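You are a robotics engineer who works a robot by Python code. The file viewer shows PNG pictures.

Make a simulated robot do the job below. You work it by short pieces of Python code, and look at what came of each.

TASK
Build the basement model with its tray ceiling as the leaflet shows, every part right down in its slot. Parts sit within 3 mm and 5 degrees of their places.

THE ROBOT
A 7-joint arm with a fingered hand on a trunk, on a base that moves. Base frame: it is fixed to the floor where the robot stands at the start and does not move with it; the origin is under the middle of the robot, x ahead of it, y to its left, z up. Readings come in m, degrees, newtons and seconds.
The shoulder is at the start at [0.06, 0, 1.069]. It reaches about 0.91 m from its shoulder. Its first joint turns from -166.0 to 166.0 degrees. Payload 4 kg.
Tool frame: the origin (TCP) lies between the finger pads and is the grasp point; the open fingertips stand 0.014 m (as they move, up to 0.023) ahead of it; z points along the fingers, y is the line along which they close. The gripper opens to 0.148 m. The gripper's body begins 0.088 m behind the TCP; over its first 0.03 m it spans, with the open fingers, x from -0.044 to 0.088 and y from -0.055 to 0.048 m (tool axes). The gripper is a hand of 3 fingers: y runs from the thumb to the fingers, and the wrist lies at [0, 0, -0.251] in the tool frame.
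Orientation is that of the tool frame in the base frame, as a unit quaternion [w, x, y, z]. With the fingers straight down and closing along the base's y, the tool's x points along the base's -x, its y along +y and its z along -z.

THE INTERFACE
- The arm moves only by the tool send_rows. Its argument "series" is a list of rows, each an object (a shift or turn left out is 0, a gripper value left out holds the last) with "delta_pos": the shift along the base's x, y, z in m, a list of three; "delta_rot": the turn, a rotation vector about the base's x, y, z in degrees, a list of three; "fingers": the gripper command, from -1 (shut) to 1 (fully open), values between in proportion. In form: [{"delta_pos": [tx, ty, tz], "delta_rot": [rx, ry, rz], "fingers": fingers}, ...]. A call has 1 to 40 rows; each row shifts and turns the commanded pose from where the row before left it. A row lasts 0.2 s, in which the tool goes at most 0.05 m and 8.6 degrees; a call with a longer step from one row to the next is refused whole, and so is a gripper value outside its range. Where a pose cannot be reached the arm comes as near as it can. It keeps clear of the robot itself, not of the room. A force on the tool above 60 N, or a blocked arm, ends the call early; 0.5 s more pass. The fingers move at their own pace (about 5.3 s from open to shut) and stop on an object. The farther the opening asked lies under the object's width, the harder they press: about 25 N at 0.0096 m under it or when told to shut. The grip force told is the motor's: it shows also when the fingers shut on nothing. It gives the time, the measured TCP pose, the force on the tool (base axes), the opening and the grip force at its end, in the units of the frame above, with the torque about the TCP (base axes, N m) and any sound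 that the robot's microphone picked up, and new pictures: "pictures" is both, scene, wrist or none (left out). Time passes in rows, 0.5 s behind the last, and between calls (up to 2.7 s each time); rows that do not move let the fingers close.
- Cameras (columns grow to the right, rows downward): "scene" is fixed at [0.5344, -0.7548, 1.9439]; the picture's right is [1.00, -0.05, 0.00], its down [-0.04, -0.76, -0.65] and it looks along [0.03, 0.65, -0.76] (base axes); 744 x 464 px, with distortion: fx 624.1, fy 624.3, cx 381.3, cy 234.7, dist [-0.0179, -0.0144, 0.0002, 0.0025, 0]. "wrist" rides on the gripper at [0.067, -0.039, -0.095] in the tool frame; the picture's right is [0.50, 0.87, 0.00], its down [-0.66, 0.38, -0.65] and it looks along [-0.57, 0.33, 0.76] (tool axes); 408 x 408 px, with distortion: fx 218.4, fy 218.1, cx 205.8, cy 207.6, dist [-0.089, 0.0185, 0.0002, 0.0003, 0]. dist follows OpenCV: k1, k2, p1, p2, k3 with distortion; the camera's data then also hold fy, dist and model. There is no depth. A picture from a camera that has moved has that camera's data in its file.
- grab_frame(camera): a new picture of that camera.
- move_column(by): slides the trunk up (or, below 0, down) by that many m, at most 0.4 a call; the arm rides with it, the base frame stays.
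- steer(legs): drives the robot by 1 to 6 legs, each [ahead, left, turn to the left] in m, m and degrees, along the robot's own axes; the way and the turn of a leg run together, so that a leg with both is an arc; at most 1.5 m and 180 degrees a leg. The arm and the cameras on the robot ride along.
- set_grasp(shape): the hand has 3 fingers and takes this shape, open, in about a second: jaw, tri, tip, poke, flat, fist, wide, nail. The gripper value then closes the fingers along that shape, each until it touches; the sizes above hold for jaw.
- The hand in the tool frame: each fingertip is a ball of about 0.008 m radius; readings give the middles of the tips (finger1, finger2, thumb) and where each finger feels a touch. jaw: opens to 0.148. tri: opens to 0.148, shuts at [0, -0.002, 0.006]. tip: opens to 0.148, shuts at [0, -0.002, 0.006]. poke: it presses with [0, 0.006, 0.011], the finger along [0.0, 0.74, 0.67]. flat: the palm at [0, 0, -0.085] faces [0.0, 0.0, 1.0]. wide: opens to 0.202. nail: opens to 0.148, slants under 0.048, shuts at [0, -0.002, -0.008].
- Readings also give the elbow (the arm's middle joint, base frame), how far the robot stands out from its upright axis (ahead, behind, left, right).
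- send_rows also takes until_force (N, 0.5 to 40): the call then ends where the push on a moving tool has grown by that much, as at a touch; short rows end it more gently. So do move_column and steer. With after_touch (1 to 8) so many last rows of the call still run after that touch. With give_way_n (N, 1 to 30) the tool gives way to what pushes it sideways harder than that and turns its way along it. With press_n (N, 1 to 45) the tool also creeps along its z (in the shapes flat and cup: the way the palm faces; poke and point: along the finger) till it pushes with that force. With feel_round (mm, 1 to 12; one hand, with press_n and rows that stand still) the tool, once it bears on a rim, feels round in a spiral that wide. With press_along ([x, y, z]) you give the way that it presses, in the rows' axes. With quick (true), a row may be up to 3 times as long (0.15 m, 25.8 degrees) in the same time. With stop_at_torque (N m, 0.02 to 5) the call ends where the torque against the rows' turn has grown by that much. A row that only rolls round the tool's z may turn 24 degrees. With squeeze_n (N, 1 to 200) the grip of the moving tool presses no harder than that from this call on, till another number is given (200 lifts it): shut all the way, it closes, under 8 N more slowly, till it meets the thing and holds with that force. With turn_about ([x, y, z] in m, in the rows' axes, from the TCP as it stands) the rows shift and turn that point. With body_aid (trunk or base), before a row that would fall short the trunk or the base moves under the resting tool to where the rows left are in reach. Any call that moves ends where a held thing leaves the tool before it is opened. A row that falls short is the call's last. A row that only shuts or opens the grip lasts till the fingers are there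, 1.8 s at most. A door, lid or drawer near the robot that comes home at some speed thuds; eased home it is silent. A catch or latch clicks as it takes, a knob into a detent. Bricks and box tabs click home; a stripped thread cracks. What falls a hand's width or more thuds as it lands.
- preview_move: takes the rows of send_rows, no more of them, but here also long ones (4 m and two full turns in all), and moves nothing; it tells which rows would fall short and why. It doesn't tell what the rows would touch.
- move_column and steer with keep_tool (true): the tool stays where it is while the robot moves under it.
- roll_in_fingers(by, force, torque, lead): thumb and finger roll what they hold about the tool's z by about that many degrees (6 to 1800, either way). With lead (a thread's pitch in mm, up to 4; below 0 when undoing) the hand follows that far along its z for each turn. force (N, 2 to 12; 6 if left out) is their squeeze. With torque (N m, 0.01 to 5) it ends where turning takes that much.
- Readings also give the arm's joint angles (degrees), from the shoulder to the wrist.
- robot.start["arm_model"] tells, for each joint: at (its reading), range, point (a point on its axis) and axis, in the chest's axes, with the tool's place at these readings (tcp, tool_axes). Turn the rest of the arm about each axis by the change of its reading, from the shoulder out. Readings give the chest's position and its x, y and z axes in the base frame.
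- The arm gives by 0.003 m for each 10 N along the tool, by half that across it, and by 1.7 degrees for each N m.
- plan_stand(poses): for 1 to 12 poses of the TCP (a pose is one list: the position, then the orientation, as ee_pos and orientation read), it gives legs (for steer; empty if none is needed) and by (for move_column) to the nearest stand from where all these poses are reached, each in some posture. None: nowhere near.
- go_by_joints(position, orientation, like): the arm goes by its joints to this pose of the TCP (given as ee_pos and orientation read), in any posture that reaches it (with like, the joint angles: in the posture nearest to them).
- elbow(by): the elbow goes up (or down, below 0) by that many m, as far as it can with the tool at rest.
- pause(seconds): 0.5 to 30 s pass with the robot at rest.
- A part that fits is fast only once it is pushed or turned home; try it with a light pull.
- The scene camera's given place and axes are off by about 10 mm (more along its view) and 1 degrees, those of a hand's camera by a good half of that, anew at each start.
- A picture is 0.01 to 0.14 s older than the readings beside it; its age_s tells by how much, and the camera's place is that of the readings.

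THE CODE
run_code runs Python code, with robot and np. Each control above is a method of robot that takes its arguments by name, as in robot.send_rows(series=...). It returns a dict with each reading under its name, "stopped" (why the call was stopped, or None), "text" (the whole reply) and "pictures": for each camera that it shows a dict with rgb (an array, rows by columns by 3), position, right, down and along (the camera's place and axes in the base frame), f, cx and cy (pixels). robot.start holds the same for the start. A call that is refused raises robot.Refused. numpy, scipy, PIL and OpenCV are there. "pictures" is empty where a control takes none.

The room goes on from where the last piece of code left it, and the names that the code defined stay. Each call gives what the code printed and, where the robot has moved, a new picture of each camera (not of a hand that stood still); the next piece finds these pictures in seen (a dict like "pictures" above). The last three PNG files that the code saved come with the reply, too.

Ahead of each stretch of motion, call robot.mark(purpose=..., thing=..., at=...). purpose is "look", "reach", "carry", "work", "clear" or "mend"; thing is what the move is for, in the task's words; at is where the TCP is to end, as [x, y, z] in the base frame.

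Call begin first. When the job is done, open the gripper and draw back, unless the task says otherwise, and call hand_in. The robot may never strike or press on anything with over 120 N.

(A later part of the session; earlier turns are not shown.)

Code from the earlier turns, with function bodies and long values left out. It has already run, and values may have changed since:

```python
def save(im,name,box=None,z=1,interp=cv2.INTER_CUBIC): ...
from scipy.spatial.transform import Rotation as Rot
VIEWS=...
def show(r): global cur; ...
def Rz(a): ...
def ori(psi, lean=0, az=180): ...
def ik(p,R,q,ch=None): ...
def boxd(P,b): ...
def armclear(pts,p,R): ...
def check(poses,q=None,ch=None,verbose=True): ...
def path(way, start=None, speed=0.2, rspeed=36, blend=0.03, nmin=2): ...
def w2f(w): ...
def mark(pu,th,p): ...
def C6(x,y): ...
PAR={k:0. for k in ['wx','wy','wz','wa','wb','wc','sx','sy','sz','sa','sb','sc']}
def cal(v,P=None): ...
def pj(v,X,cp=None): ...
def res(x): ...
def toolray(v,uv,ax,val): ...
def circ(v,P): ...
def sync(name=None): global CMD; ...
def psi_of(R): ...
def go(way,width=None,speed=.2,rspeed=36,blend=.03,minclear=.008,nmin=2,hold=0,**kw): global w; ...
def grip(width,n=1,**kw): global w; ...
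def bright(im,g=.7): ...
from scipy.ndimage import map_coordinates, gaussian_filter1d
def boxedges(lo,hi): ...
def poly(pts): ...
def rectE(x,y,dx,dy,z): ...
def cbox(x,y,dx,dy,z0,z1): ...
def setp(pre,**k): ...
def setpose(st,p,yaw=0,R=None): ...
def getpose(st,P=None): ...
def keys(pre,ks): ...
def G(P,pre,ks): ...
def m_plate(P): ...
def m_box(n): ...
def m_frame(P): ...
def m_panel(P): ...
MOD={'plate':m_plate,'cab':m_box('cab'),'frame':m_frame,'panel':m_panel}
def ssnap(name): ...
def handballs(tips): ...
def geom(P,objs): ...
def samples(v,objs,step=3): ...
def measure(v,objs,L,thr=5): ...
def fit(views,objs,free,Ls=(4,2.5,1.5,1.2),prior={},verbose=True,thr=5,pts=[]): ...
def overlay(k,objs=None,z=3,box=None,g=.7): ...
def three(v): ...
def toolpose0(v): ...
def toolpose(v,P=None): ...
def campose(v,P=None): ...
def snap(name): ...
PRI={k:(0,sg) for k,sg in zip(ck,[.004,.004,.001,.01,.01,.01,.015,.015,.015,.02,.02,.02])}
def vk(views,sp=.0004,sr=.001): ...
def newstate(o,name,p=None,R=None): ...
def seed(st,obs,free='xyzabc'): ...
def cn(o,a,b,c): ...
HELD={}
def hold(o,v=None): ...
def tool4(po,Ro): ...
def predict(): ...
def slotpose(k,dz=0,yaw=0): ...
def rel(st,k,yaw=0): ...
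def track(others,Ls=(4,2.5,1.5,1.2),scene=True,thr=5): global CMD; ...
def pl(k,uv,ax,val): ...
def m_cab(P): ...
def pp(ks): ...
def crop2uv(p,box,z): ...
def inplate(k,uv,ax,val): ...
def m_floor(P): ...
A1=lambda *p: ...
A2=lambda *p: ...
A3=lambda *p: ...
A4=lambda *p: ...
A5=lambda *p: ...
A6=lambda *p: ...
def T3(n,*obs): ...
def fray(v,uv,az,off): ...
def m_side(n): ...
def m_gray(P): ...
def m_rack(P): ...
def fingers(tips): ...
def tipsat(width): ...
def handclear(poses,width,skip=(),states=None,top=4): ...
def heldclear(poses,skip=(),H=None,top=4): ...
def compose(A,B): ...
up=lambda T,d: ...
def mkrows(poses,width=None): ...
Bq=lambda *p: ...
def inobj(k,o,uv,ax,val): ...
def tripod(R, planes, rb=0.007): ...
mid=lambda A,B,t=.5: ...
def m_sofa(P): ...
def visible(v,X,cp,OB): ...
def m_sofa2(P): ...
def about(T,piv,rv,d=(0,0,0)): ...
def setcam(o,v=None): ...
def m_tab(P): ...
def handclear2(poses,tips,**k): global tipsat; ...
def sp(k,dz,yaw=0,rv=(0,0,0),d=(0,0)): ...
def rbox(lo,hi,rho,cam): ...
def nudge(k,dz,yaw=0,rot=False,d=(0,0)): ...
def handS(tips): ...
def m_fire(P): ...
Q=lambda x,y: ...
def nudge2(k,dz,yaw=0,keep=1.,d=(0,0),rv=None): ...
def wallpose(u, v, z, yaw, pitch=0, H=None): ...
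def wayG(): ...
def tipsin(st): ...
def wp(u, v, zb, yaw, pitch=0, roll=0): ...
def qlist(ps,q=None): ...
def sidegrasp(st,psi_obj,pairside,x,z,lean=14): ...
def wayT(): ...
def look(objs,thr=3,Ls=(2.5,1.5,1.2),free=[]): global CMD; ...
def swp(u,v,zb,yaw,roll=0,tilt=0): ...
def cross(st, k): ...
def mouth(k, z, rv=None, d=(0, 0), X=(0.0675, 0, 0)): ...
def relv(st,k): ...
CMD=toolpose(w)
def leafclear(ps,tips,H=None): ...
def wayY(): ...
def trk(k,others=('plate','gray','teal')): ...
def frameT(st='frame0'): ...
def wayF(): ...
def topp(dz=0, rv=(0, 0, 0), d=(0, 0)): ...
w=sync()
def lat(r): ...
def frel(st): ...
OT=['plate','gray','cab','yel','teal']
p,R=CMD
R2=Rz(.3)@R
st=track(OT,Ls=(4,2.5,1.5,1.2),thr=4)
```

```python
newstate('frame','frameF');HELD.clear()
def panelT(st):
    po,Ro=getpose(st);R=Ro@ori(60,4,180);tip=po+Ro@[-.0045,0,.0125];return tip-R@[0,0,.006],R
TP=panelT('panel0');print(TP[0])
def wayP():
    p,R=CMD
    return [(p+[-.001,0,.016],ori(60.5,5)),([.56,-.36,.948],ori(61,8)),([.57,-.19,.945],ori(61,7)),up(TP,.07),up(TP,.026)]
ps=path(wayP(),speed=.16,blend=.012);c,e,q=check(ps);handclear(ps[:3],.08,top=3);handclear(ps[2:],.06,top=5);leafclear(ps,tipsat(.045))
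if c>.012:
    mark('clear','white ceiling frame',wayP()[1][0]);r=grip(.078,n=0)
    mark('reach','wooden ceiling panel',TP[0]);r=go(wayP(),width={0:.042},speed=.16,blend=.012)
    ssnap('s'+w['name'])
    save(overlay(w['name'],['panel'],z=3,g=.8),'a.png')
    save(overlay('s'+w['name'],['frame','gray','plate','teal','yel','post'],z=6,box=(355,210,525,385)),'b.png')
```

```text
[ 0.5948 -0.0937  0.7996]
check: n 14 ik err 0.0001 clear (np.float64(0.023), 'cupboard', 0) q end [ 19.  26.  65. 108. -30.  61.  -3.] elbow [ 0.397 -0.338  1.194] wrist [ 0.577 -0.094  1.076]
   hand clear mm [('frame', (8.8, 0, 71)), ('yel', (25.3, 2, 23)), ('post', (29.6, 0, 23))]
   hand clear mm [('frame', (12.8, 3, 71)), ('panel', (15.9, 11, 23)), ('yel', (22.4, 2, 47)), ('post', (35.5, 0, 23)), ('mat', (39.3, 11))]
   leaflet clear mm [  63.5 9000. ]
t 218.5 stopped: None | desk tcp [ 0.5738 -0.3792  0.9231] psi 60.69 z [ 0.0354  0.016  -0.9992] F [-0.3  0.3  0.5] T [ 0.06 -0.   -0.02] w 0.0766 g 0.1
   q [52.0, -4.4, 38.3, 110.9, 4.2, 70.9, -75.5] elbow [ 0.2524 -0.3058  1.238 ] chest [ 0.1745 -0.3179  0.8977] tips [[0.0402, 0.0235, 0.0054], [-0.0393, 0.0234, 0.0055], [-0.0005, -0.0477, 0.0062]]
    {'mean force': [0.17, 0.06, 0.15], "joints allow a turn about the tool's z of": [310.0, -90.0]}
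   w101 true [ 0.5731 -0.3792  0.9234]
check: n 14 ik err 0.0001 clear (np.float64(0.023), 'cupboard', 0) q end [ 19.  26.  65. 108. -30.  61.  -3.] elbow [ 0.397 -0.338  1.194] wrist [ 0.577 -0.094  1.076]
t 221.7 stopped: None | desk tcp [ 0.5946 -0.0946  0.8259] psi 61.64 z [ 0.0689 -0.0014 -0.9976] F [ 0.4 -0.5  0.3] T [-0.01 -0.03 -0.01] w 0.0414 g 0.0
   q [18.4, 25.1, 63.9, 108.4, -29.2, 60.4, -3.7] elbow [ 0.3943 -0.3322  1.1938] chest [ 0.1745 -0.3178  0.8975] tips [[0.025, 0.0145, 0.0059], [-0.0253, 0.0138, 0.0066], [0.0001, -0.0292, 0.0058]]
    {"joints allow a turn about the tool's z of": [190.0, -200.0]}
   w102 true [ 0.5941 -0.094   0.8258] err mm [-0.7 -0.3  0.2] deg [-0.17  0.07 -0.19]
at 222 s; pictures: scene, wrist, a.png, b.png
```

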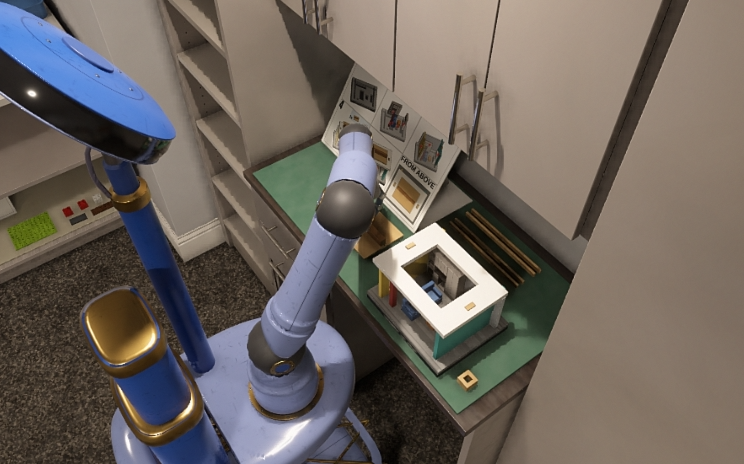

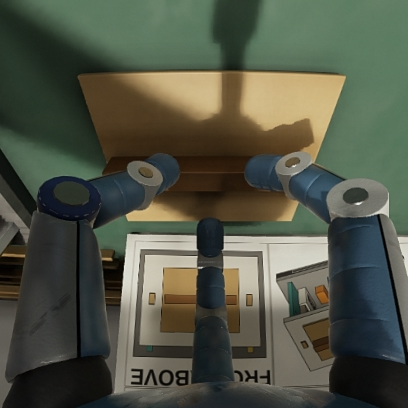

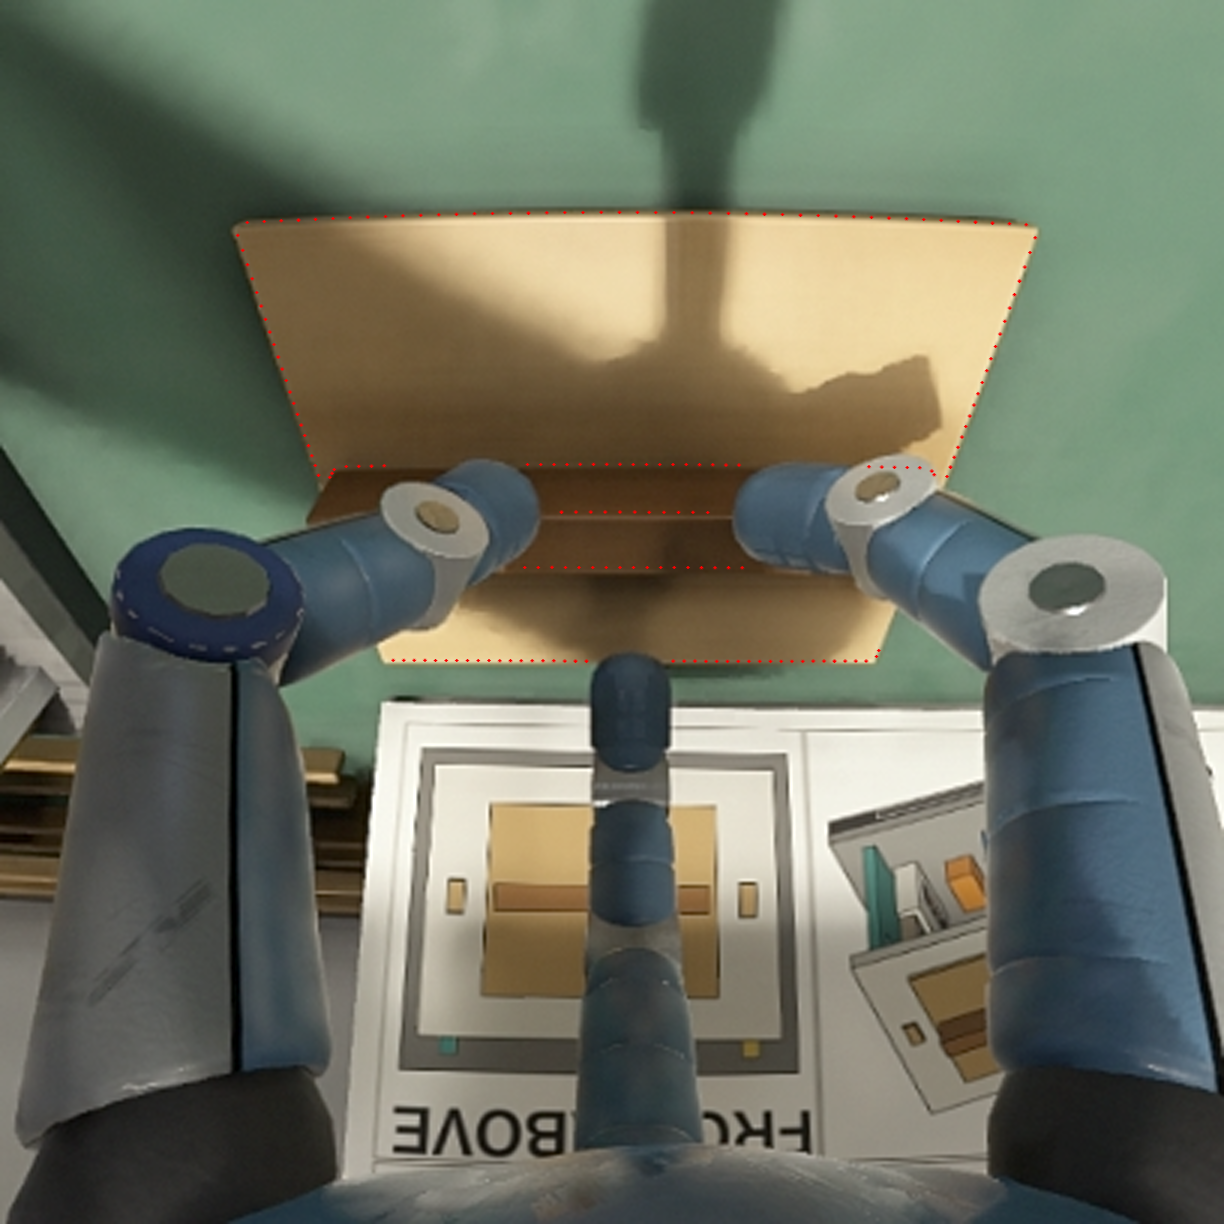

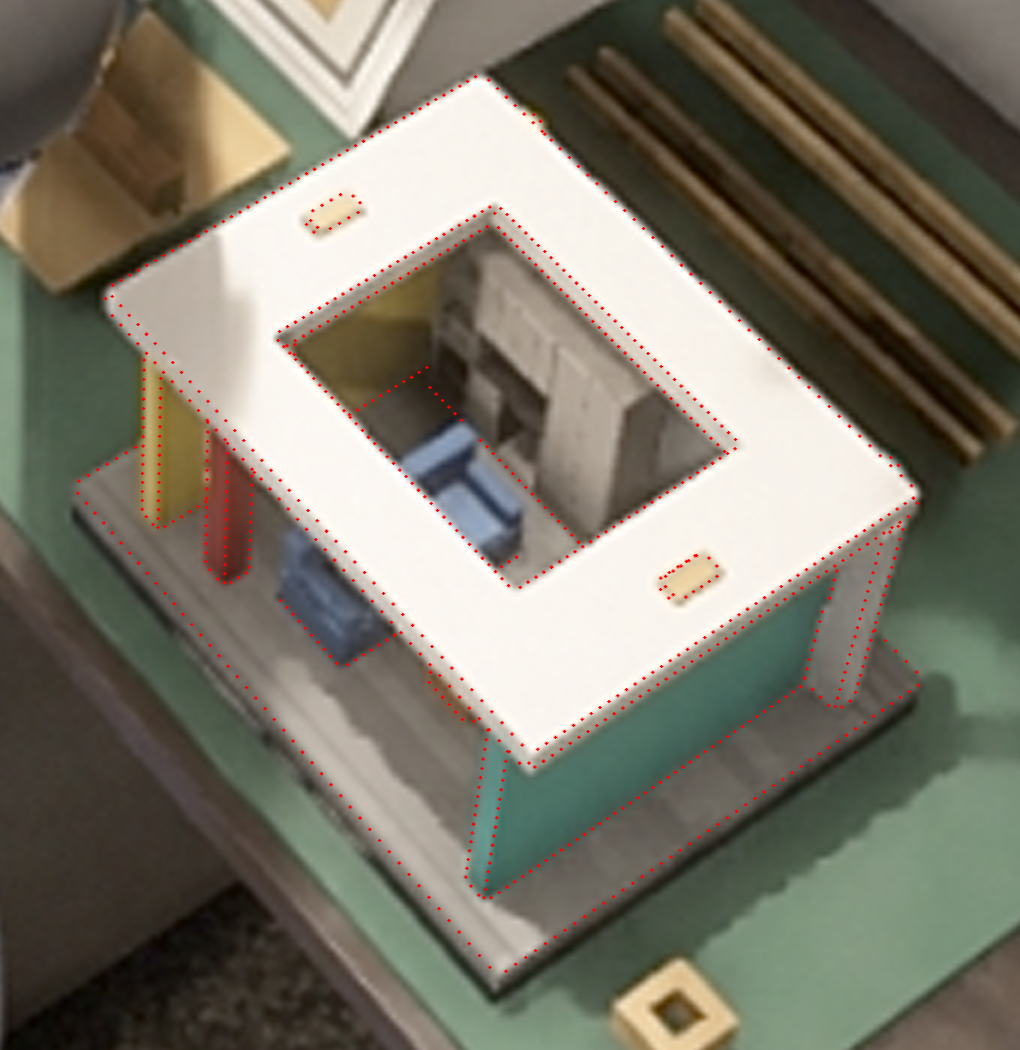

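```python
vs=['w81','w84','w86','w88','w102'];fit(vs+['sw90','sw91','sw97','sw102'],['panel'],keys('panel0','xyzc')+['panel.bdx','panel.bh','panel.dx','panel.dy']+vk(['w102']),Ls=(3,2,1.5,1.2),prior=PRI,thr=4);CMD=toolpose(w)
TP=panelT('panel0');print(TP[0])
r=go([up(TP,.018),TP],speed=.05,blend=.002)
look(['panel'],Ls=(3,2,1.5,1.2));tipsin('panel0');print((CMD[0]-TP[0])*1000)
save(overlay(w['name'],['panel'],z=3,g=.8),'a.png')
```

```text
panel0.x=599.63(0.12) panel0.y=-93.58(0.25) panel0.z=781.35(0.28) panel0.c=1.74(0.05) panel.bdx=15.33(0.13) panel.bh=19.48(0.15) panel.dx=120.11(0.17) panel.dy=150.18(0.20) w102.x=-0.45(0.10) w102.y=0.11(0.25) w102.z=-0.54(0.21) w102.a=0.02(0.05) w102.b=0.00(0.05) w102.c=-0.05(0.05)
  res: w81/panel:160,0.08 w84/panel:178,0.12 w86/panel:150,0.10 w88/panel:135,0.13 w102/panel:174,0.11 sw90/panel:105,0.09 sw91/panel:105,0.09 sw97/panel:58,0.14 sw102/panel:35,0.07
[ 0.5947 -0.0937  0.7998]
check: n 5 ik err 0.0000 clear (np.float64(0.09), 'cupboard', 0) q end [ 17.  27.  62. 110. -32.  57.  -2.] elbow [ 0.407 -0.334  1.189] wrist [ 0.577 -0.094  1.05 ]
t 223.3 stopped: None | desk tcp [ 0.5953 -0.0927  0.7998] psi 61.64 z [ 0.0689 -0.0014 -0.9976] F [ 0.6 -1.  -1.1] T [0.02 0.02 0.01] w 0.0414 g 0.0
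   q [16.2, 27.1, 61.3, 110.3, -31.7, 57.1, -1.7] elbow [ 0.4058 -0.3328  1.1887] chest [ 0.1746 -0.3179  0.8975] tips [[0.025, 0.0145, 0.0059], [-0.0253, 0.0138, 0.0066], [0.0001, -0.0292, 0.0058]]
    {"joints allow a turn about the tool's z of": [190.0, -200.0]}
   w103 true [ 0.5953 -0.093   0.8008] err mm [0.5 0.8 0.9] deg [-0.15  0.06 -0.23]
w103.x=-0.74(0.05) w103.y=-0.16(0.09) w103.z=0.25(0.07) w103.a=0.01(0.05) w103.b=-0.00(0.05) w103.c=0.02(0.04)
  res: w103/panel:174,0.12 sw103/panel:25,0.05
   tips in part [[-19.0, 25.7, 12.8], [24.1, -0.2, 15.1], [-19.4, -24.6, 13.0]]
[-0.1977  0.6047  1.2021]
at 223 s; pictures: scene, wrist, a.png
```

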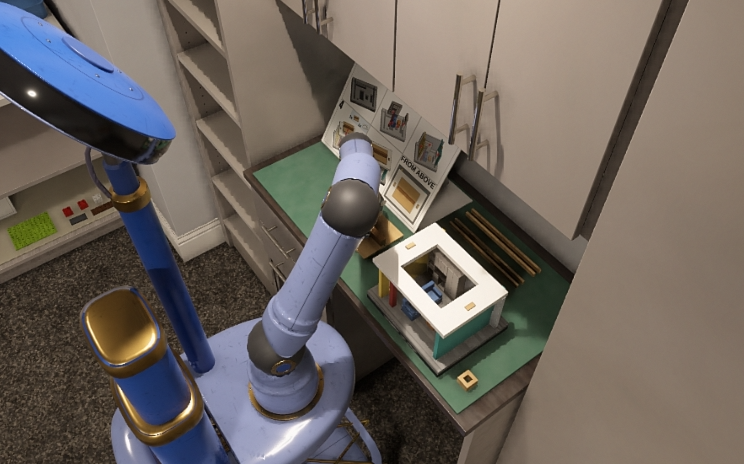

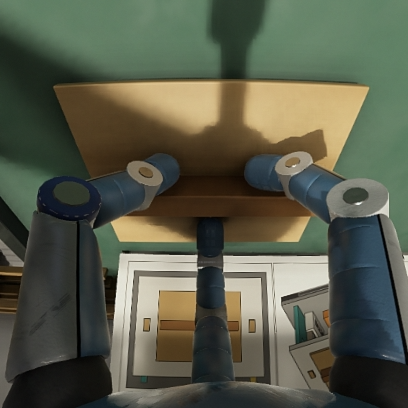

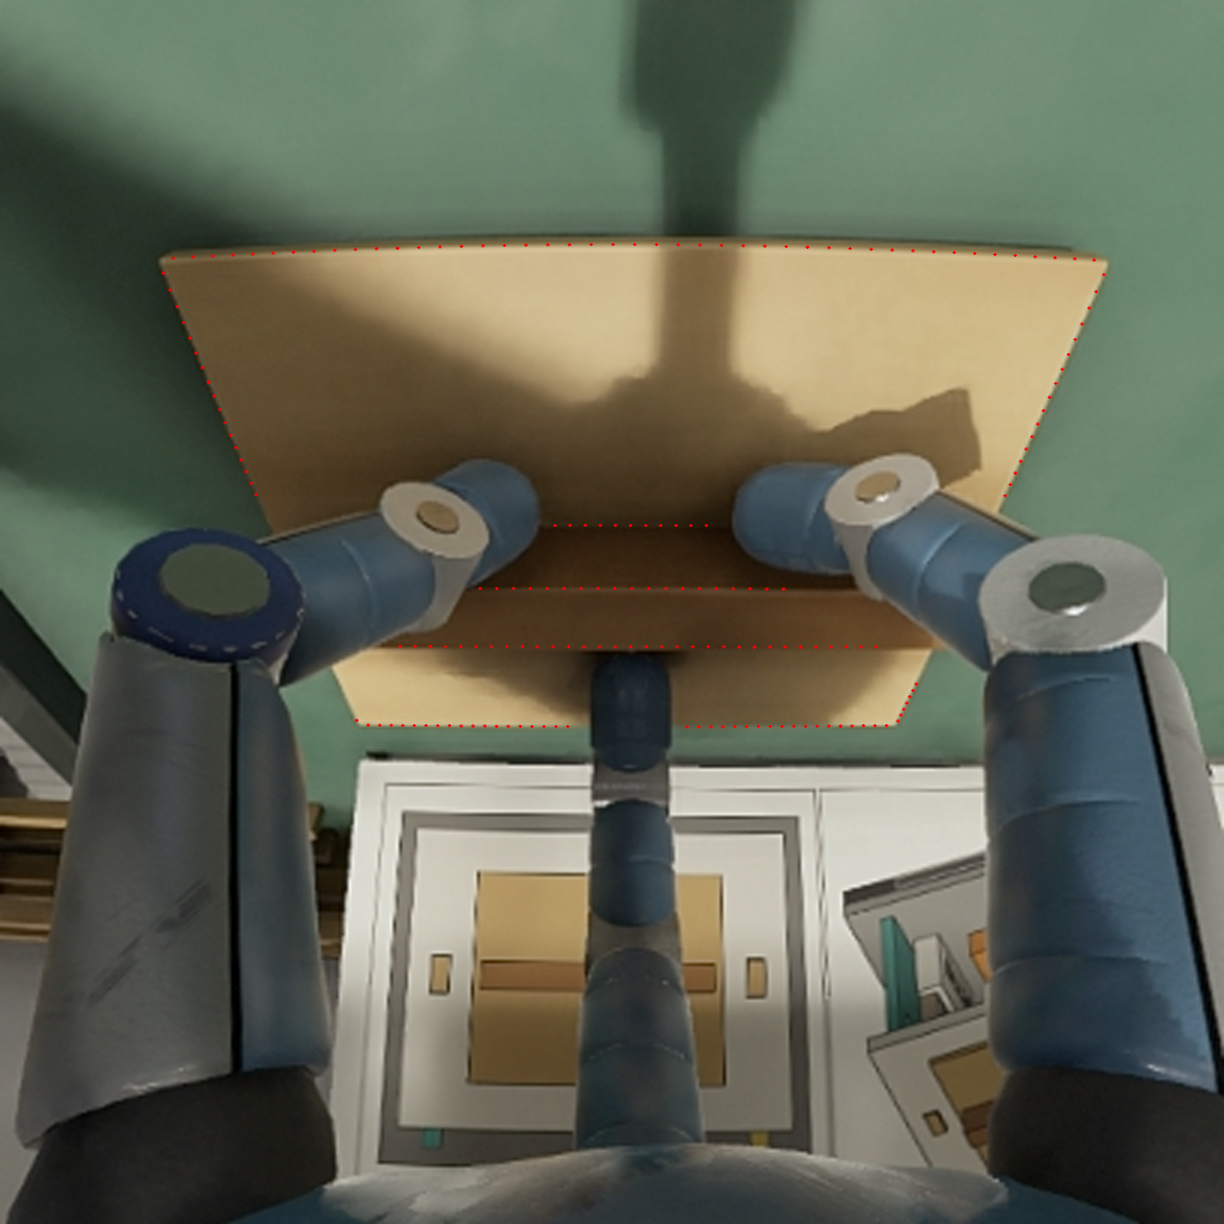

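```python
r=show(robot.send_rows(series=[{'fingers':w2f(.011),'delta_pos':[0,0,-.0024]},{},{},{},{},{},{},{}],squeeze_n=6));w=sync()
hold('panel');st=track([],Ls=(5,3,2,1.5,1.2),thr=4);tipsin(st)
if r['grip_force']>4 and all(t is not None for t in r['touch']):
    pF,RF=getpose('frameF');mark('carry','wooden ceiling panel',tool4(pF+[0,0,.004],RF)[0])
    r=go([up(CMD,.03)],speed=.06,blend=.002)
    st=track([],Ls=(10,6,4,2.5,1.5,1.2),thr=4);tipsin(st)
save(overlay(w['name'],['panel'],z=3,g=.8),'a.png')
save(VIEWS['s'+w['name']]['rgb'],'b.png',box=(335,195,425,275),z=10)
```

```text
t 225.0 stopped: None | desk tcp [ 0.5938 -0.0933  0.7979] psi 61.76 z [ 0.0689 -0.0013 -0.9976] F [-0.7 -0.9 -0.7] T [-0.01  0.04  0.  ] w 0.024 g 3.9
   q [15.9, 27.3, 61.0, 110.5, -32.1, 56.7, -1.4] elbow [ 0.4065 -0.3322  1.1896] chest [ 0.1746 -0.3179  0.8975] tips [[0.0162, 0.0084, 0.0046], [-0.0163, 0.0103, 0.0044], [0.0005, -0.017, 0.0047]]
    {'mean force': [-0.1, -0.28, 0.43], 'touch': [[0.0103, 0.0114, 0.0042], [-0.0121, 0.0065, 0.0048], [-0.005, -0.0145, 0.0051]], "joints allow a turn about the tool's z of": [190.0, -200.0]}
   in hand [-3.7064  1.6793 17.2412] [30.21  3.52 -1.82]
panel_w104.x=601.00(0.33) panel_w104.y=-92.91(0.34) panel_w104.z=782.16(0.37) panel_w104.a=0.01(0.18) panel_w104.b=-0.60(0.10) panel_w104.c=3.33(0.10) w104.x=-0.00(0.33) w104.y=-0.07(0.34) w104.z=-0.05(0.36) w104.a=0.00(0.06) w104.b=0.00(0.06) w104.c=-0.00(0.06)
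  res: w104/panel:143,0.08 sw104/panel:27,0.07
   in hand [-4.6162  3.0046 16.4769] [31.78  2.99 -1.53]
   tips in part [[-15.5, 15.6, 10.9], [13.0, 0.1, 12.9], [-15.5, -14.3, 11.0]]
at 225 s; pictures: scene, wrist, a.png, b.png
```

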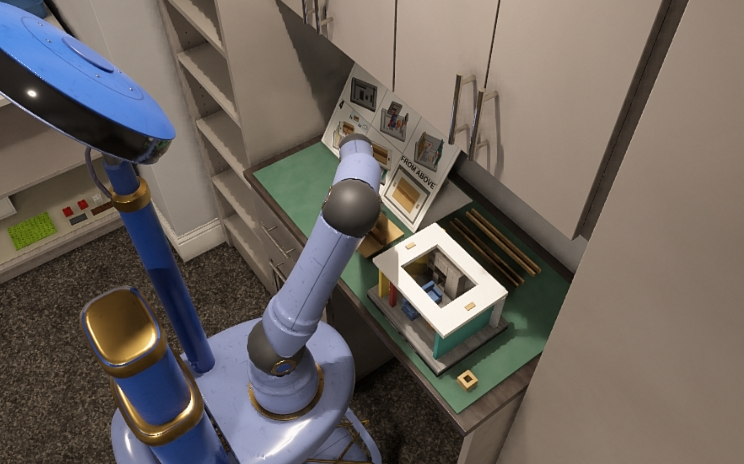

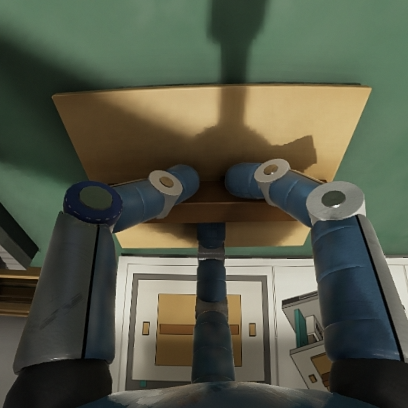

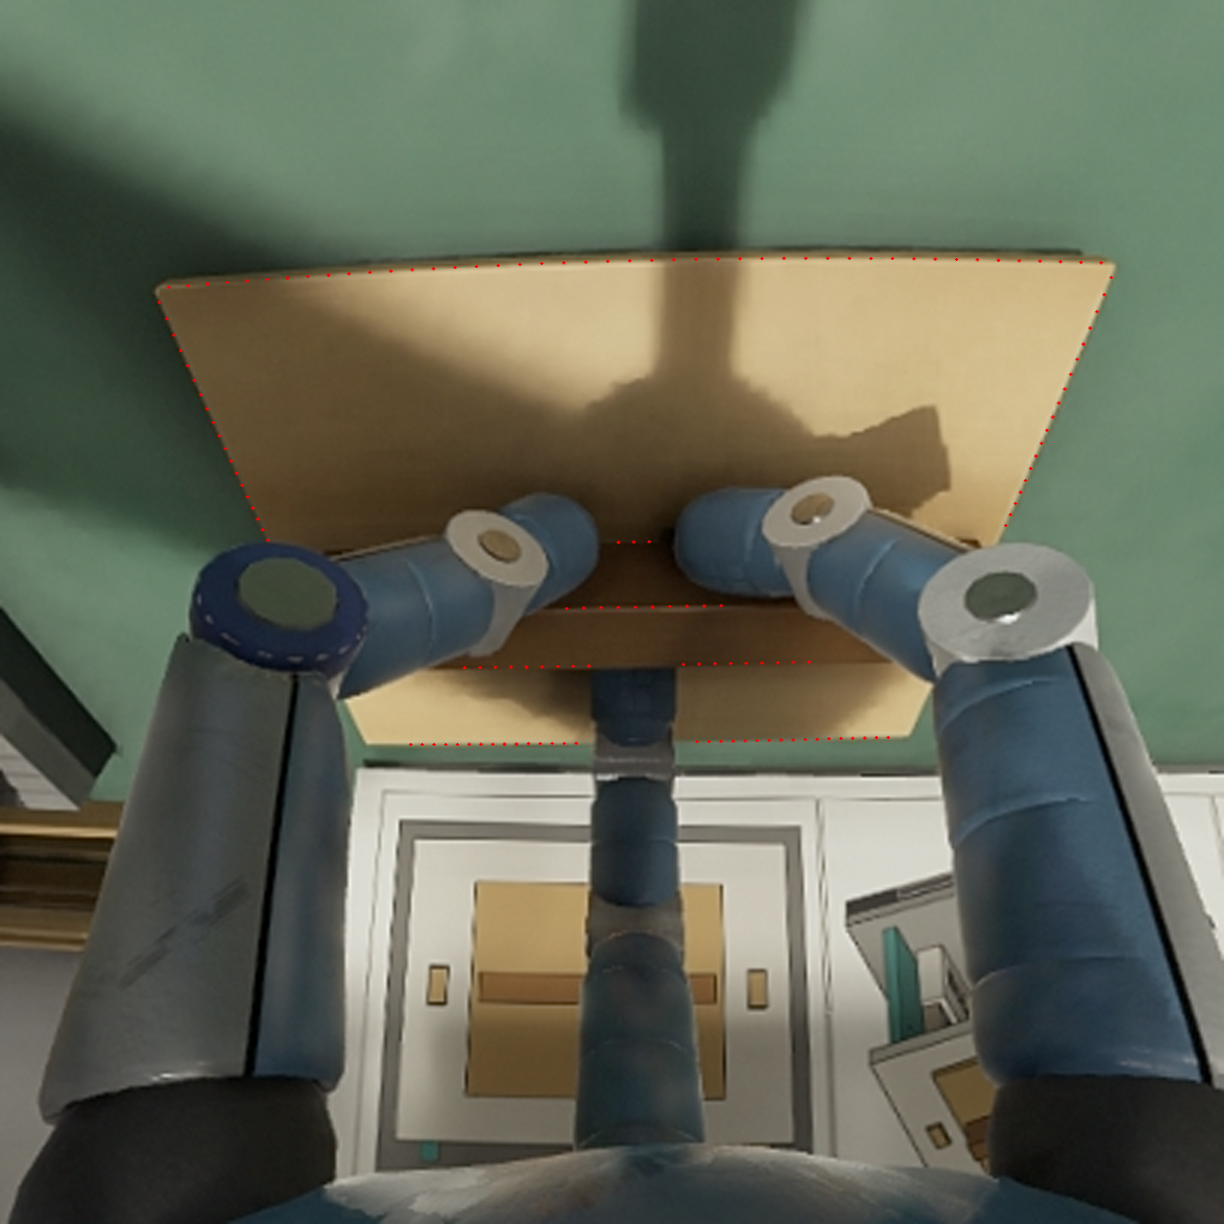

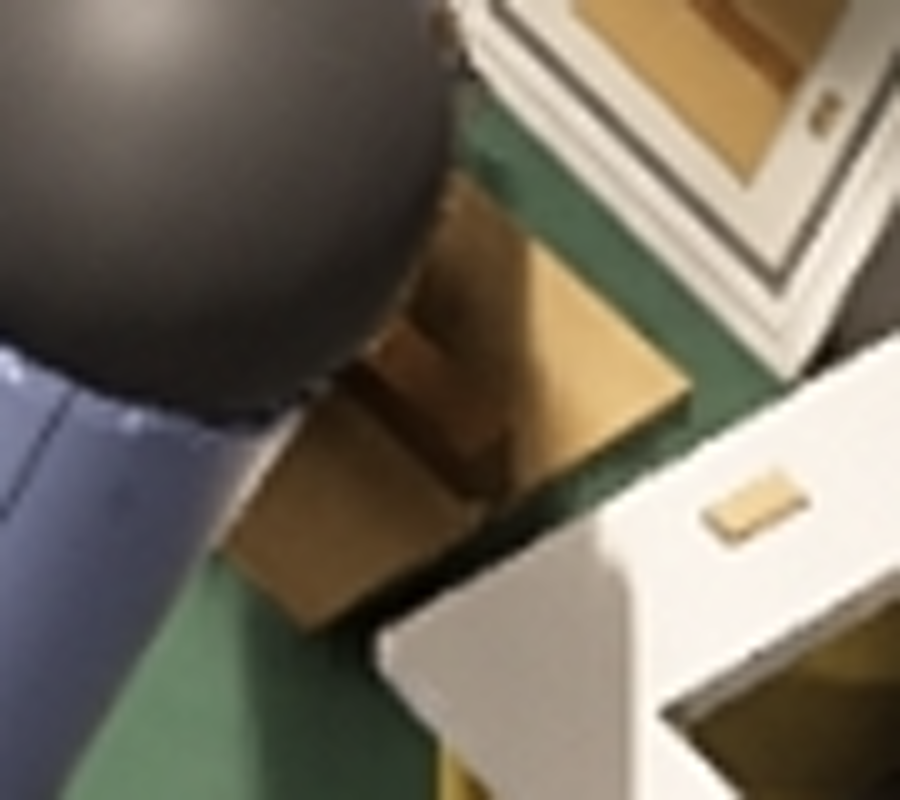

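```python
r=show(robot.send_rows(series=[{},{},{}]));w=sync()
if r['grip_force']>4 and all(t is not None for t in r['touch']):
    pF,RF=getpose('frameF');mark('carry','wooden ceiling panel',tool4(pF+[0,0,.004],RF)[0])
    r=go([up(CMD,.03)],speed=.06,blend=.002)
    st=track([],Ls=(10,6,4,2.5,1.5,1.2),thr=4);tipsin(st)
    save(overlay(w['name'],['panel'],z=3,g=.8),'a.png')
```

```text
t 225.9 stopped: None | desk tcp [ 0.5937 -0.0933  0.7979] psi 61.76 z [ 0.0689 -0.0013 -0.9976] F [0.8 0.1 0. ] T [-0.03  0.01  0.  ] w 0.0241 g 3.6
   q [15.9, 27.3, 61.0, 110.5, -32.1, 56.7, -1.4] elbow [ 0.4065 -0.3322  1.1896] chest [ 0.1746 -0.3179  0.8975] tips [[0.015, 0.0098, 0.0034], [-0.0163, 0.0103, 0.0044], [0.0005, -0.017, 0.0047]]
    {'mean force': [-0.13, 0.24, -0.14], 'touch': [[0.0101, 0.0119, 0.006], [-0.0128, 0.007, 0.005], [-0.005, -0.014, 0.0045]], "joints allow a turn about the tool's z of": [190.0, -200.0]}
at 226 s; pictures: scene, wrist
```

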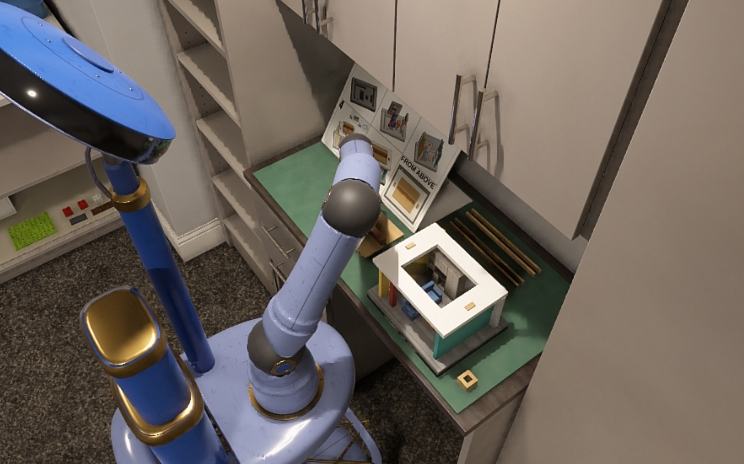

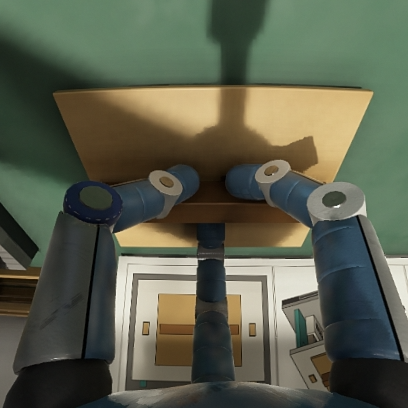

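```python
r=grip(.007,n=2,squeeze_n=6)
st=track([],Ls=(8,5,3,2,1.5,1.2),thr=4);tipsin(st)
if r['grip_force']>4 and all(t is not None for t in r['touch']):
    pF,RF=getpose('frameF');mark('carry','wooden ceiling panel',tool4(pF+[0,0,.004],RF)[0])
    r=go([up(CMD,.025)],speed=.06,blend=.002)
    st=track([],Ls=(10,6,4,2.5,1.5,1.2),thr=4);tipsin(st)
save(overlay(w['name'],['panel'],z=3,g=.8),'a.png')
```

```text
t 226.7 stopped: None | desk tcp [ 0.5938 -0.0933  0.7979] psi 61.76 z [ 0.0689 -0.0013 -0.9976] F [ 1.4 -0.3 -0.2] T [0.02 0.06 0.01] w 0.024 g 4.3
   q [15.9, 27.3, 61.0, 110.5, -32.1, 56.7, -1.4] elbow [ 0.4065 -0.3322  1.1896] chest [ 0.1746 -0.3179  0.8975] tips [[0.0171, 0.0092, 0.0043], [-0.0163, 0.0103, 0.0044], [0.0005, -0.017, 0.0047]]
    {'mean force': [0.23, -0.01, 0.26], 'touch': [[0.0091, 0.0126, 0.005], [-0.0119, 0.0068, 0.0053], [-0.0049, -0.0143, 0.0045]], "joints allow a turn about the tool's z of": [190.0, -200.0]}
   w106 true [ 0.5944 -0.0933  0.7983]
panel_w106.x=601.09(0.34) panel_w106.y=-92.91(0.34) panel_w106.z=782.30(0.37) panel_w106.a=-0.08(0.18) panel_w106.b=-0.75(0.09) panel_w106.c=2.04(0.10) w106.x=-0.00(0.34) w106.y=-0.07(0.34) w106.z=-0.05(0.37) w106.a=0.00(0.06) w106.b=0.00(0.06) w106.c=0.00(0.06)
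  res: w106/panel:145,0.08 sw106/panel:24,0.08
   in hand [-4.7026  3.0566 16.3699] [30.5   2.82 -1.54]
   tips in part [[-16.3, 16.4, 11.1], [13.0, 0.4, 12.7], [-15.3, -14.6, 10.9]]
check: n 4 ik err 0.0000 clear (np.float64(0.09), 'cupboard', 3) q end [ 18.  25.  63. 108. -29.  60.  -4.] elbow [ 0.395 -0.334  1.195] wrist [ 0.577 -0.093  1.073]
t 228.0 stopped: None | desk tcp [ 0.5949 -0.0931  0.8219] psi 61.64 z [ 0.0699  0.0003 -0.9976] F [-0.5  0.1 -1.4] T [ 0.04  0.   -0.03] w 0.0224 g 5.7
   q [18.5, 25.8, 64.2, 108.4, -30.0, 60.3, -3.2] elbow [ 0.3995 -0.337   1.1934] chest [ 0.1746 -0.3179  0.8976] tips [[0.0151, 0.0094, 0.0047], [-0.0169, 0.0089, 0.0046], [0.0005, -0.017, 0.0047]]
    {'touch': [[0.0099, 0.0119, 0.0044], [-0.0118, 0.007, 0.005], [-0.0043, -0.0135, 0.0054]], "joints allow a turn about the tool's z of": [190.0, -200.0]}
   w107 true [ 0.5952 -0.0931  0.8227] err mm [ 0.8  0.2 -0.5] deg [ 0.07  0.01 -0.06]
panel_w107.x=601.98(0.35) panel_w107.y=-92.63(0.45) panel_w107.z=806.78(0.40) panel_w107.a=-0.24(0.23) panel_w107.b=-2.98(0.12) panel_w107.c=1.31(0.12) w107.x=0.14(0.34) w107.y=-0.38(0.42) w107.z=-0.17(0.39) w107.a=0.00(0.06) w107.b=0.00(0.06) w107.c=0.00(0.06)
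  res: w107/panel:130,0.26 sw107/panel:27,0.29
   in hand [-4.4348  3.4013 16.1802] [29.8   0.74 -0.67]
   tips in part [[-14.2, 14.9, 11.3], [13.4, -1.5, 11.8], [-14.6, -15.3, 11.2]]
at 228 s; pictures: scene, wrist, a.png
```

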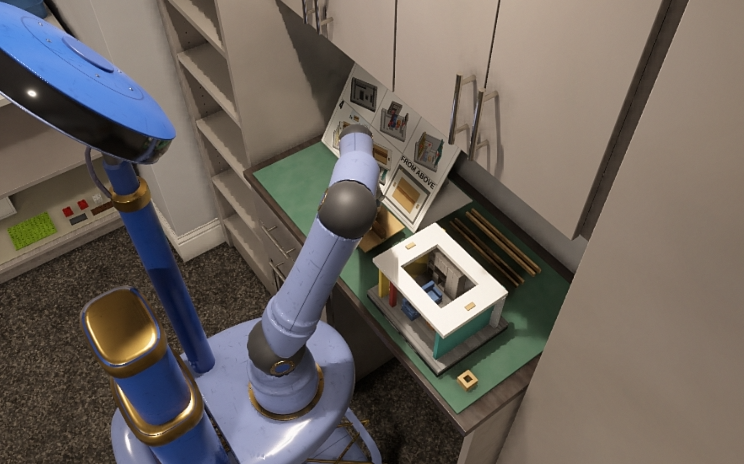

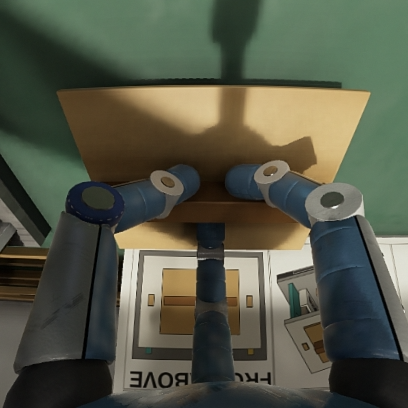

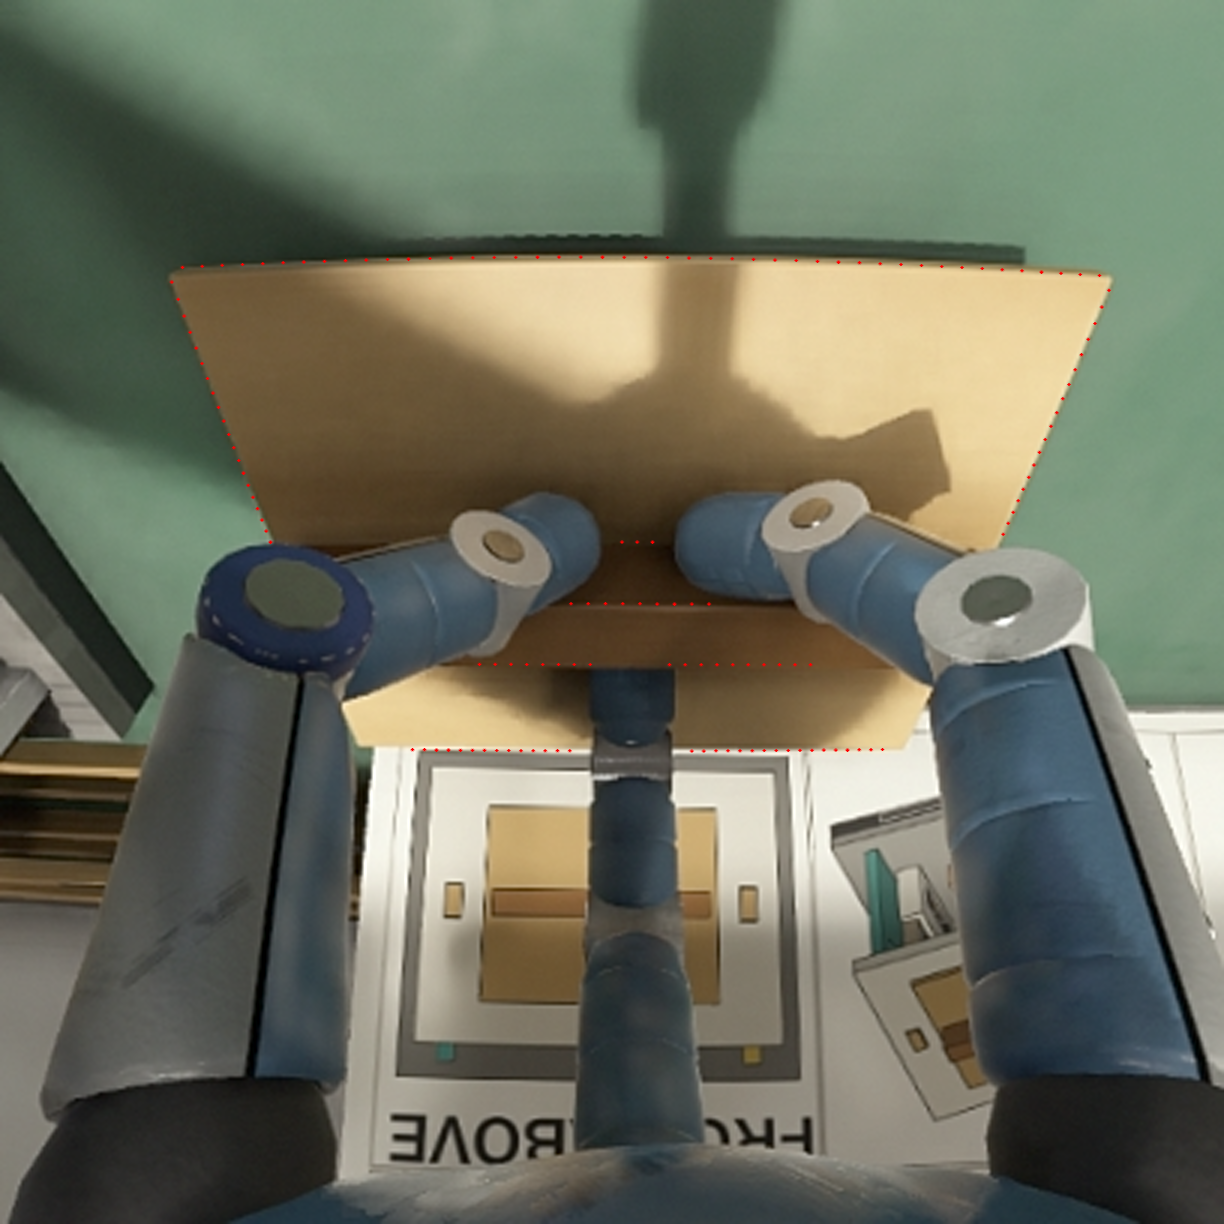

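```python
def m_panel2(P):
    E,b=m_panel(P);x,y,h=P['panel.dx']/2,P['panel.dy']/2,P['panel.h']
    return list(E)+[((-x,-y,-h),(-x,y,-h))],b+[cbox(0,0,.099,.129,-.0104,0)]
MOD['panel']=m_panel2
fit(['w102','w103'],['panel'],['panel.h'],Ls=(1.5,1.2),prior=PRI,thr=4)
print(PAR['panel.h'])
if not .002<PAR['panel.h']<.007: PAR['panel.h']=.004
for k in ('w103','w107'):
    v=VIEWS[k];po,Ro=getpose(v['st']['panel'])
    for y in (-.02,.04):
        uv=pj(v,po+np.array([[-.06,y,0],[-.06,y,-.004]])@Ro.T,campose(v));c=int(round(uv[0,0]));r0=int(uv[0,1])
        print(k,uv[:,1].round(2),list(range(r0-5,r0+5)),v['rgb'][r0-5:r0+5,c-2:c+3,0].mean(1).round(0))
st=track([],Ls=(3,2.5,1.5,1.2),thr=4)
```

```text
panel.h=4.00(10.00)
  res: w102/panel:132,0.09 w103/panel:126,0.13
0.004
w103 [81.45 79.24] [76, 77, 78, 79, 80, 81, 82, 83, 84, 85] [ 72.  67.  47.  69.  90. 120. 181. 204. 199. 196.]
w103 [82.97 80.7 ] [77, 78, 79, 80, 81, 82, 83, 84, 85, 86] [ 73.  75.  61.  60.  97. 118. 160. 195. 198. 193.]
w107 [85.38 83.53] [80, 81, 82, 83, 84, 85, 86, 87, 88, 89] [ 23.  26.  26.  25.  29. 112. 122. 191. 234. 235.]
w107 [87.86 85.91] [82, 83, 84, 85, 86, 87, 88, 89, 90, 91] [ 41.  43.  40.  38.  60. 125. 178. 219. 234. 228.]
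panel_w107.x=602.41(0.35) panel_w107.y=-92.67(0.43) panel_w107.z=806.39(0.40) panel_w107.a=0.17(0.24) panel_w107.b=-2.75(0.13) panel_w107.c=1.87(0.17) w107.x=-0.06(0.33) w107.y=-0.44(0.41) w107.z=-0.32(0.39) w107.a=0.00(0.06) w107.b=0.00(0.06) w107.c=-0.00(0.06)
  res: w107/panel:91,0.12 sw107/panel:29,0.28
   in hand [-4.9643  3.7155 16.466 ] [30.34  1.14 -0.41]
at 228 s; pictures: none, as the robot has not moved
```

```python
_measure=measure
def m_panel3(P):
    E,b=m_panel(P);return list(E),b+[cbox(0,0,.099,.129,-.0104,0)]
MOD['panel']=m_panel3
E_=np.array(m_panel3(PAR)[0],float);IF=[i for i in range(4) if E_[i,0,0]<0 and E_[i,1,0]<0][0]
def measure(v,objs,L,thr=5):
    out=_measure(v,objs,L,thr)
    if v.get('scene') or 'panel' not in objs: return out
    for m in out:
        if m['o']!='panel': continue
        sm=[x for x in samples(v,['panel'])][0];k=sm['ei']==IF;uv,T,N,t=sm['uv'][k],sm['T'][k],sm['N'][k],sm['t'][k];N=N*np.sign(N[:,1:2])
        LL=max(L,3.5);ss=np.arange(-LL,LL+.01,.25);g=uv[:,None,None]+ss[None,:,None,None]*N[:,None,None]+np.arange(-3,4)[None,None,:,None]*T[:,None,None]
        pr=map_coordinates(v['_f'][0],[g[...,1],g[...,0]],order=3,prefilter=False,mode='nearest').mean(2);gr=gaussian_filter1d(pr,2,axis=1,order=1,mode='nearest')*4;keep=[];ds=[]
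        for i,x in enumerate(gr):
            pk=[j for j in range(1,len(ss)-1) if x[j]>x[j-1] and x[j]>=x[j+1] and x[j]>max(22,.4*abs(x).max())]
            if pk and pr[i,-1]>165:
                j=pk[-1];keep.append(i);ds.append(ss[j]+.125*(x[j-1]-x[j+1])/(x[j-1]-2*x[j]+x[j+1]))
        o=m['ei']!=IF;ds=np.array(ds)
        for key,new in dict(ei=np.full(len(keep),IF),t=t[keep],N=N[keep],uv=uv[keep]+ds[:,None]*N[keep],w=np.ones(len(keep))).items(): m[key]=np.concatenate([m[key][o],new])
    return out
fit(['w102','w103','sw90','sw91'],['panel'],keys('panel0','xyzc')+['panel.bdx','panel.bh']+vk(['w102','w103']),Ls=(2,1.5,1.2),prior=PRI,thr=4)
st=track([],Ls=(3,2.5,1.5,1.2),thr=4,scene=False)
def pp_(dz,rv=(0,0,0),d=(0,0)):
    p,R=getpose('frameF');R=Rz(np.degrees(PAR['frameF.c']));return p+R@[d[0],d[1],.004+dz],Rot.from_rotvec(np.radians(rv)).as_matrix()@R
def prel(st):
    p,R=pp_(0);po,Ro=getpose(st);d,a=(po-p)@R*1000,np.degrees(Rot.from_matrix(R.T@Ro).as_rotvec());print('   panel vs place: mm',d.round(2),'deg',a.round(2));return d,a
Rp=pp_(0,(0,-4,0))[1]
wy=[tool4([.585,-.105,.90],Rp),tool4([.568,-.15,.943],Rp),tool4([.563,-.33,.942],Rp),tool4(*pp_(.018,(0,-4,0),(-.01,.002))),tool4(*pp_(.0135,(0,-3.5,0)))]
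ps=path(wy,speed=.14,blend=.015);c,e,q=check(ps);heldclear(ps,top=5);qlist(ps[-8:])
```

```text
panel0.x=599.75(0.18) panel0.y=-93.50(0.22) panel0.z=781.29(0.26) panel0.c=1.77(0.06) panel.bdx=15.89(0.15) panel.bh=19.83(0.11) w102.x=-0.31(0.18) w102.y=0.17(0.23) w102.z=-0.58(0.26) w102.a=0.02(0.05) w102.b=0.00(0.05) w102.c=-0.03(0.05) w103.x=-0.62(0.18) w103.y=-0.09(0.22) w103.z=0.20(0.26) w103.a=0.00(0.05) w103.b=-0.00(0.05) w103.c=0.02(0.05)
  res: w102/panel:165,0.06 w103/panel:170,0.09 sw90/panel:105,0.11 sw91/panel:105,0.11
panel_w107.x=602.32(0.41) panel_w107.y=-92.14(0.44) panel_w107.z=806.74(0.41) panel_w107.a=0.07(0.24) panel_w107.b=-2.82(0.12) panel_w107.c=1.86(0.13) w107.x=0.00(0.40) w107.y=-0.00(0.40) w107.z=-0.00(0.40) w107.a=0.00(0.06) w107.b=0.00(0.06) w107.c=-0.00(0.06)
  res: w107/panel:122,0.13
   in hand [-4.7916  3.726  16.4141] [30.33  1.03 -0.47]
check: n 16 ik err 0.0001 clear (np.float64(0.011), 'handleR', 14) q end [ 53.  -7.  38. 108.   6.  73. -77.] elbow [ 0.244 -0.293  1.235] wrist [ 0.556 -0.38   1.2  ]
   held clear mm [('frame', (13.8, 15)), ('yel', (20.5, 15)), ('teal', (21.4, 15)), ('post', (26.1, 15)), ('gray', (35.1, 15))]
0 [ 0.559 -0.219  0.958] [ 52. -16.  57. 109.  13.  75. -58.] el [ 0.21 -0.24  1.23] reach 0.444 0.030 cupboard e0.0001
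1 [ 0.558 -0.246  0.958] [ 52. -17.  52. 110.  13.  75. -62.] el [ 0.21 -0.24  1.23] reach 0.438 0.031 cupboard e0.0000
2 [ 0.557 -0.274  0.958] [ 52. -17.  48. 111.  13.  75. -67.] el [ 0.21 -0.24  1.23] reach 0.434 0.032 cupboard e0.0000
3 [ 0.556 -0.302  0.958] [ 53. -16.  45. 112.  12.  75. -71.] el [ 0.21 -0.25  1.23] reach 0.431 0.033 cupboard e0.0000
4 [ 0.556 -0.329  0.958] [ 54. -15.  42. 112.  11.  75. -75.] el [ 0.22 -0.25  1.23] reach 0.431 0.019 handleR e0.0000
5 [ 0.561 -0.356  0.956] [ 55. -13.  40. 111.  10.  74. -77.] el [ 0.23 -0.27  1.23] reach 0.435 0.013 handleR e0.0000
6 [ 0.569 -0.378  0.954] [ 56. -10.  40. 109.   8.  73. -79.] el [ 0.24 -0.28  1.23] reach 0.441 0.011 handleR e0.0000
7 [ 0.576 -0.381  0.95 ] [ 56.  -8.  41. 108.   6.  73. -77.] el [ 0.25 -0.29  1.24] reach 0.446 0.011 handleR e0.0000
at 228 s; pictures: none, as the robot has not moved
```

```python
r=go(wy,speed=.14,blend=.015)
st=track(['frame','plate'],Ls=(8,5,3,2,1.5,1.2),thr=4);tipsin(st);prel(st)
save(overlay(w['name'],['panel','frame','plate'],z=3,g=.9),'a.png')
save(overlay('s'+w['name'],['frame','panel','plate'],z=6,box=(355,210,525,385),g=.9),'b.png')
```

```text
check: n 16 ik err 0.0001 clear (np.float64(0.011), 'handleR', 14) q end [ 53.  -7.  38. 108.   6.  73. -77.] elbow [ 0.244 -0.293  1.235] wrist [ 0.556 -0.38   1.2  ]
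t 231.6 stopped: None | desk tcp [ 0.5767 -0.3827  0.9508] psi 60.41 z [ 0.0815 -0.0005 -0.9967] F [ 1.   0.2 -1.2] T [-0.01 -0.    0.  ] w 0.0222 g 5.7
   q [50.5, -7.0, 35.2, 108.2, 5.4, 73.1, -76.7] elbow [ 0.243  -0.2927  1.2347] chest [ 0.1746 -0.3179  0.8975] tips [[0.0151, 0.0094, 0.0047], [-0.0174, 0.0095, 0.0049], [0.0005, -0.017, 0.0047]]
    {'touch': [[0.0102, 0.0126, 0.0048], [-0.0125, 0.0078, 0.0054], [-0.0049, -0.0133, 0.0055]], "joints allow a turn about the tool's z of": [300.0, -90.0]}
   w108 true [ 0.5761 -0.3823  0.9509] err mm [ 0.  -1.4  0.5] deg [0.04 0.02 0.28]
panel_w108.x=582.82(0.13) panel_w108.y=-381.57(0.17) panel_w108.z=935.36(0.13) panel_w108.a=0.61(0.18) panel_w108.b=-3.22(0.10) panel_w108.c=0.52(0.15) w108.x=-0.80(0.11) w108.y=0.38(0.14) w108.z=0.54(0.10) w108.a=0.02(0.05) w108.b=0.01(0.06) w108.c=-0.03(0.05)
  res: w108/panel:119,0.08 w108/frame:65,0.13 w108/plate:6,0.26 sw108/panel:72,0.20 sw108/frame:87,0.17 sw108/plate:90,0.12
   in hand [-5.2317  3.3403 16.6132] [30.2   1.51 -0.14]
   tips in part [[-14.8, 15.6, 11.4], [13.3, -0.7, 12.0], [-15.5, -14.6, 11.7]]
   panel vs place: mm [-0.61 -1.57 14.31] deg [ 0.58 -3.23  0.14]
at 232 s; pictures: scene, wrist, a.png, b.png
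```

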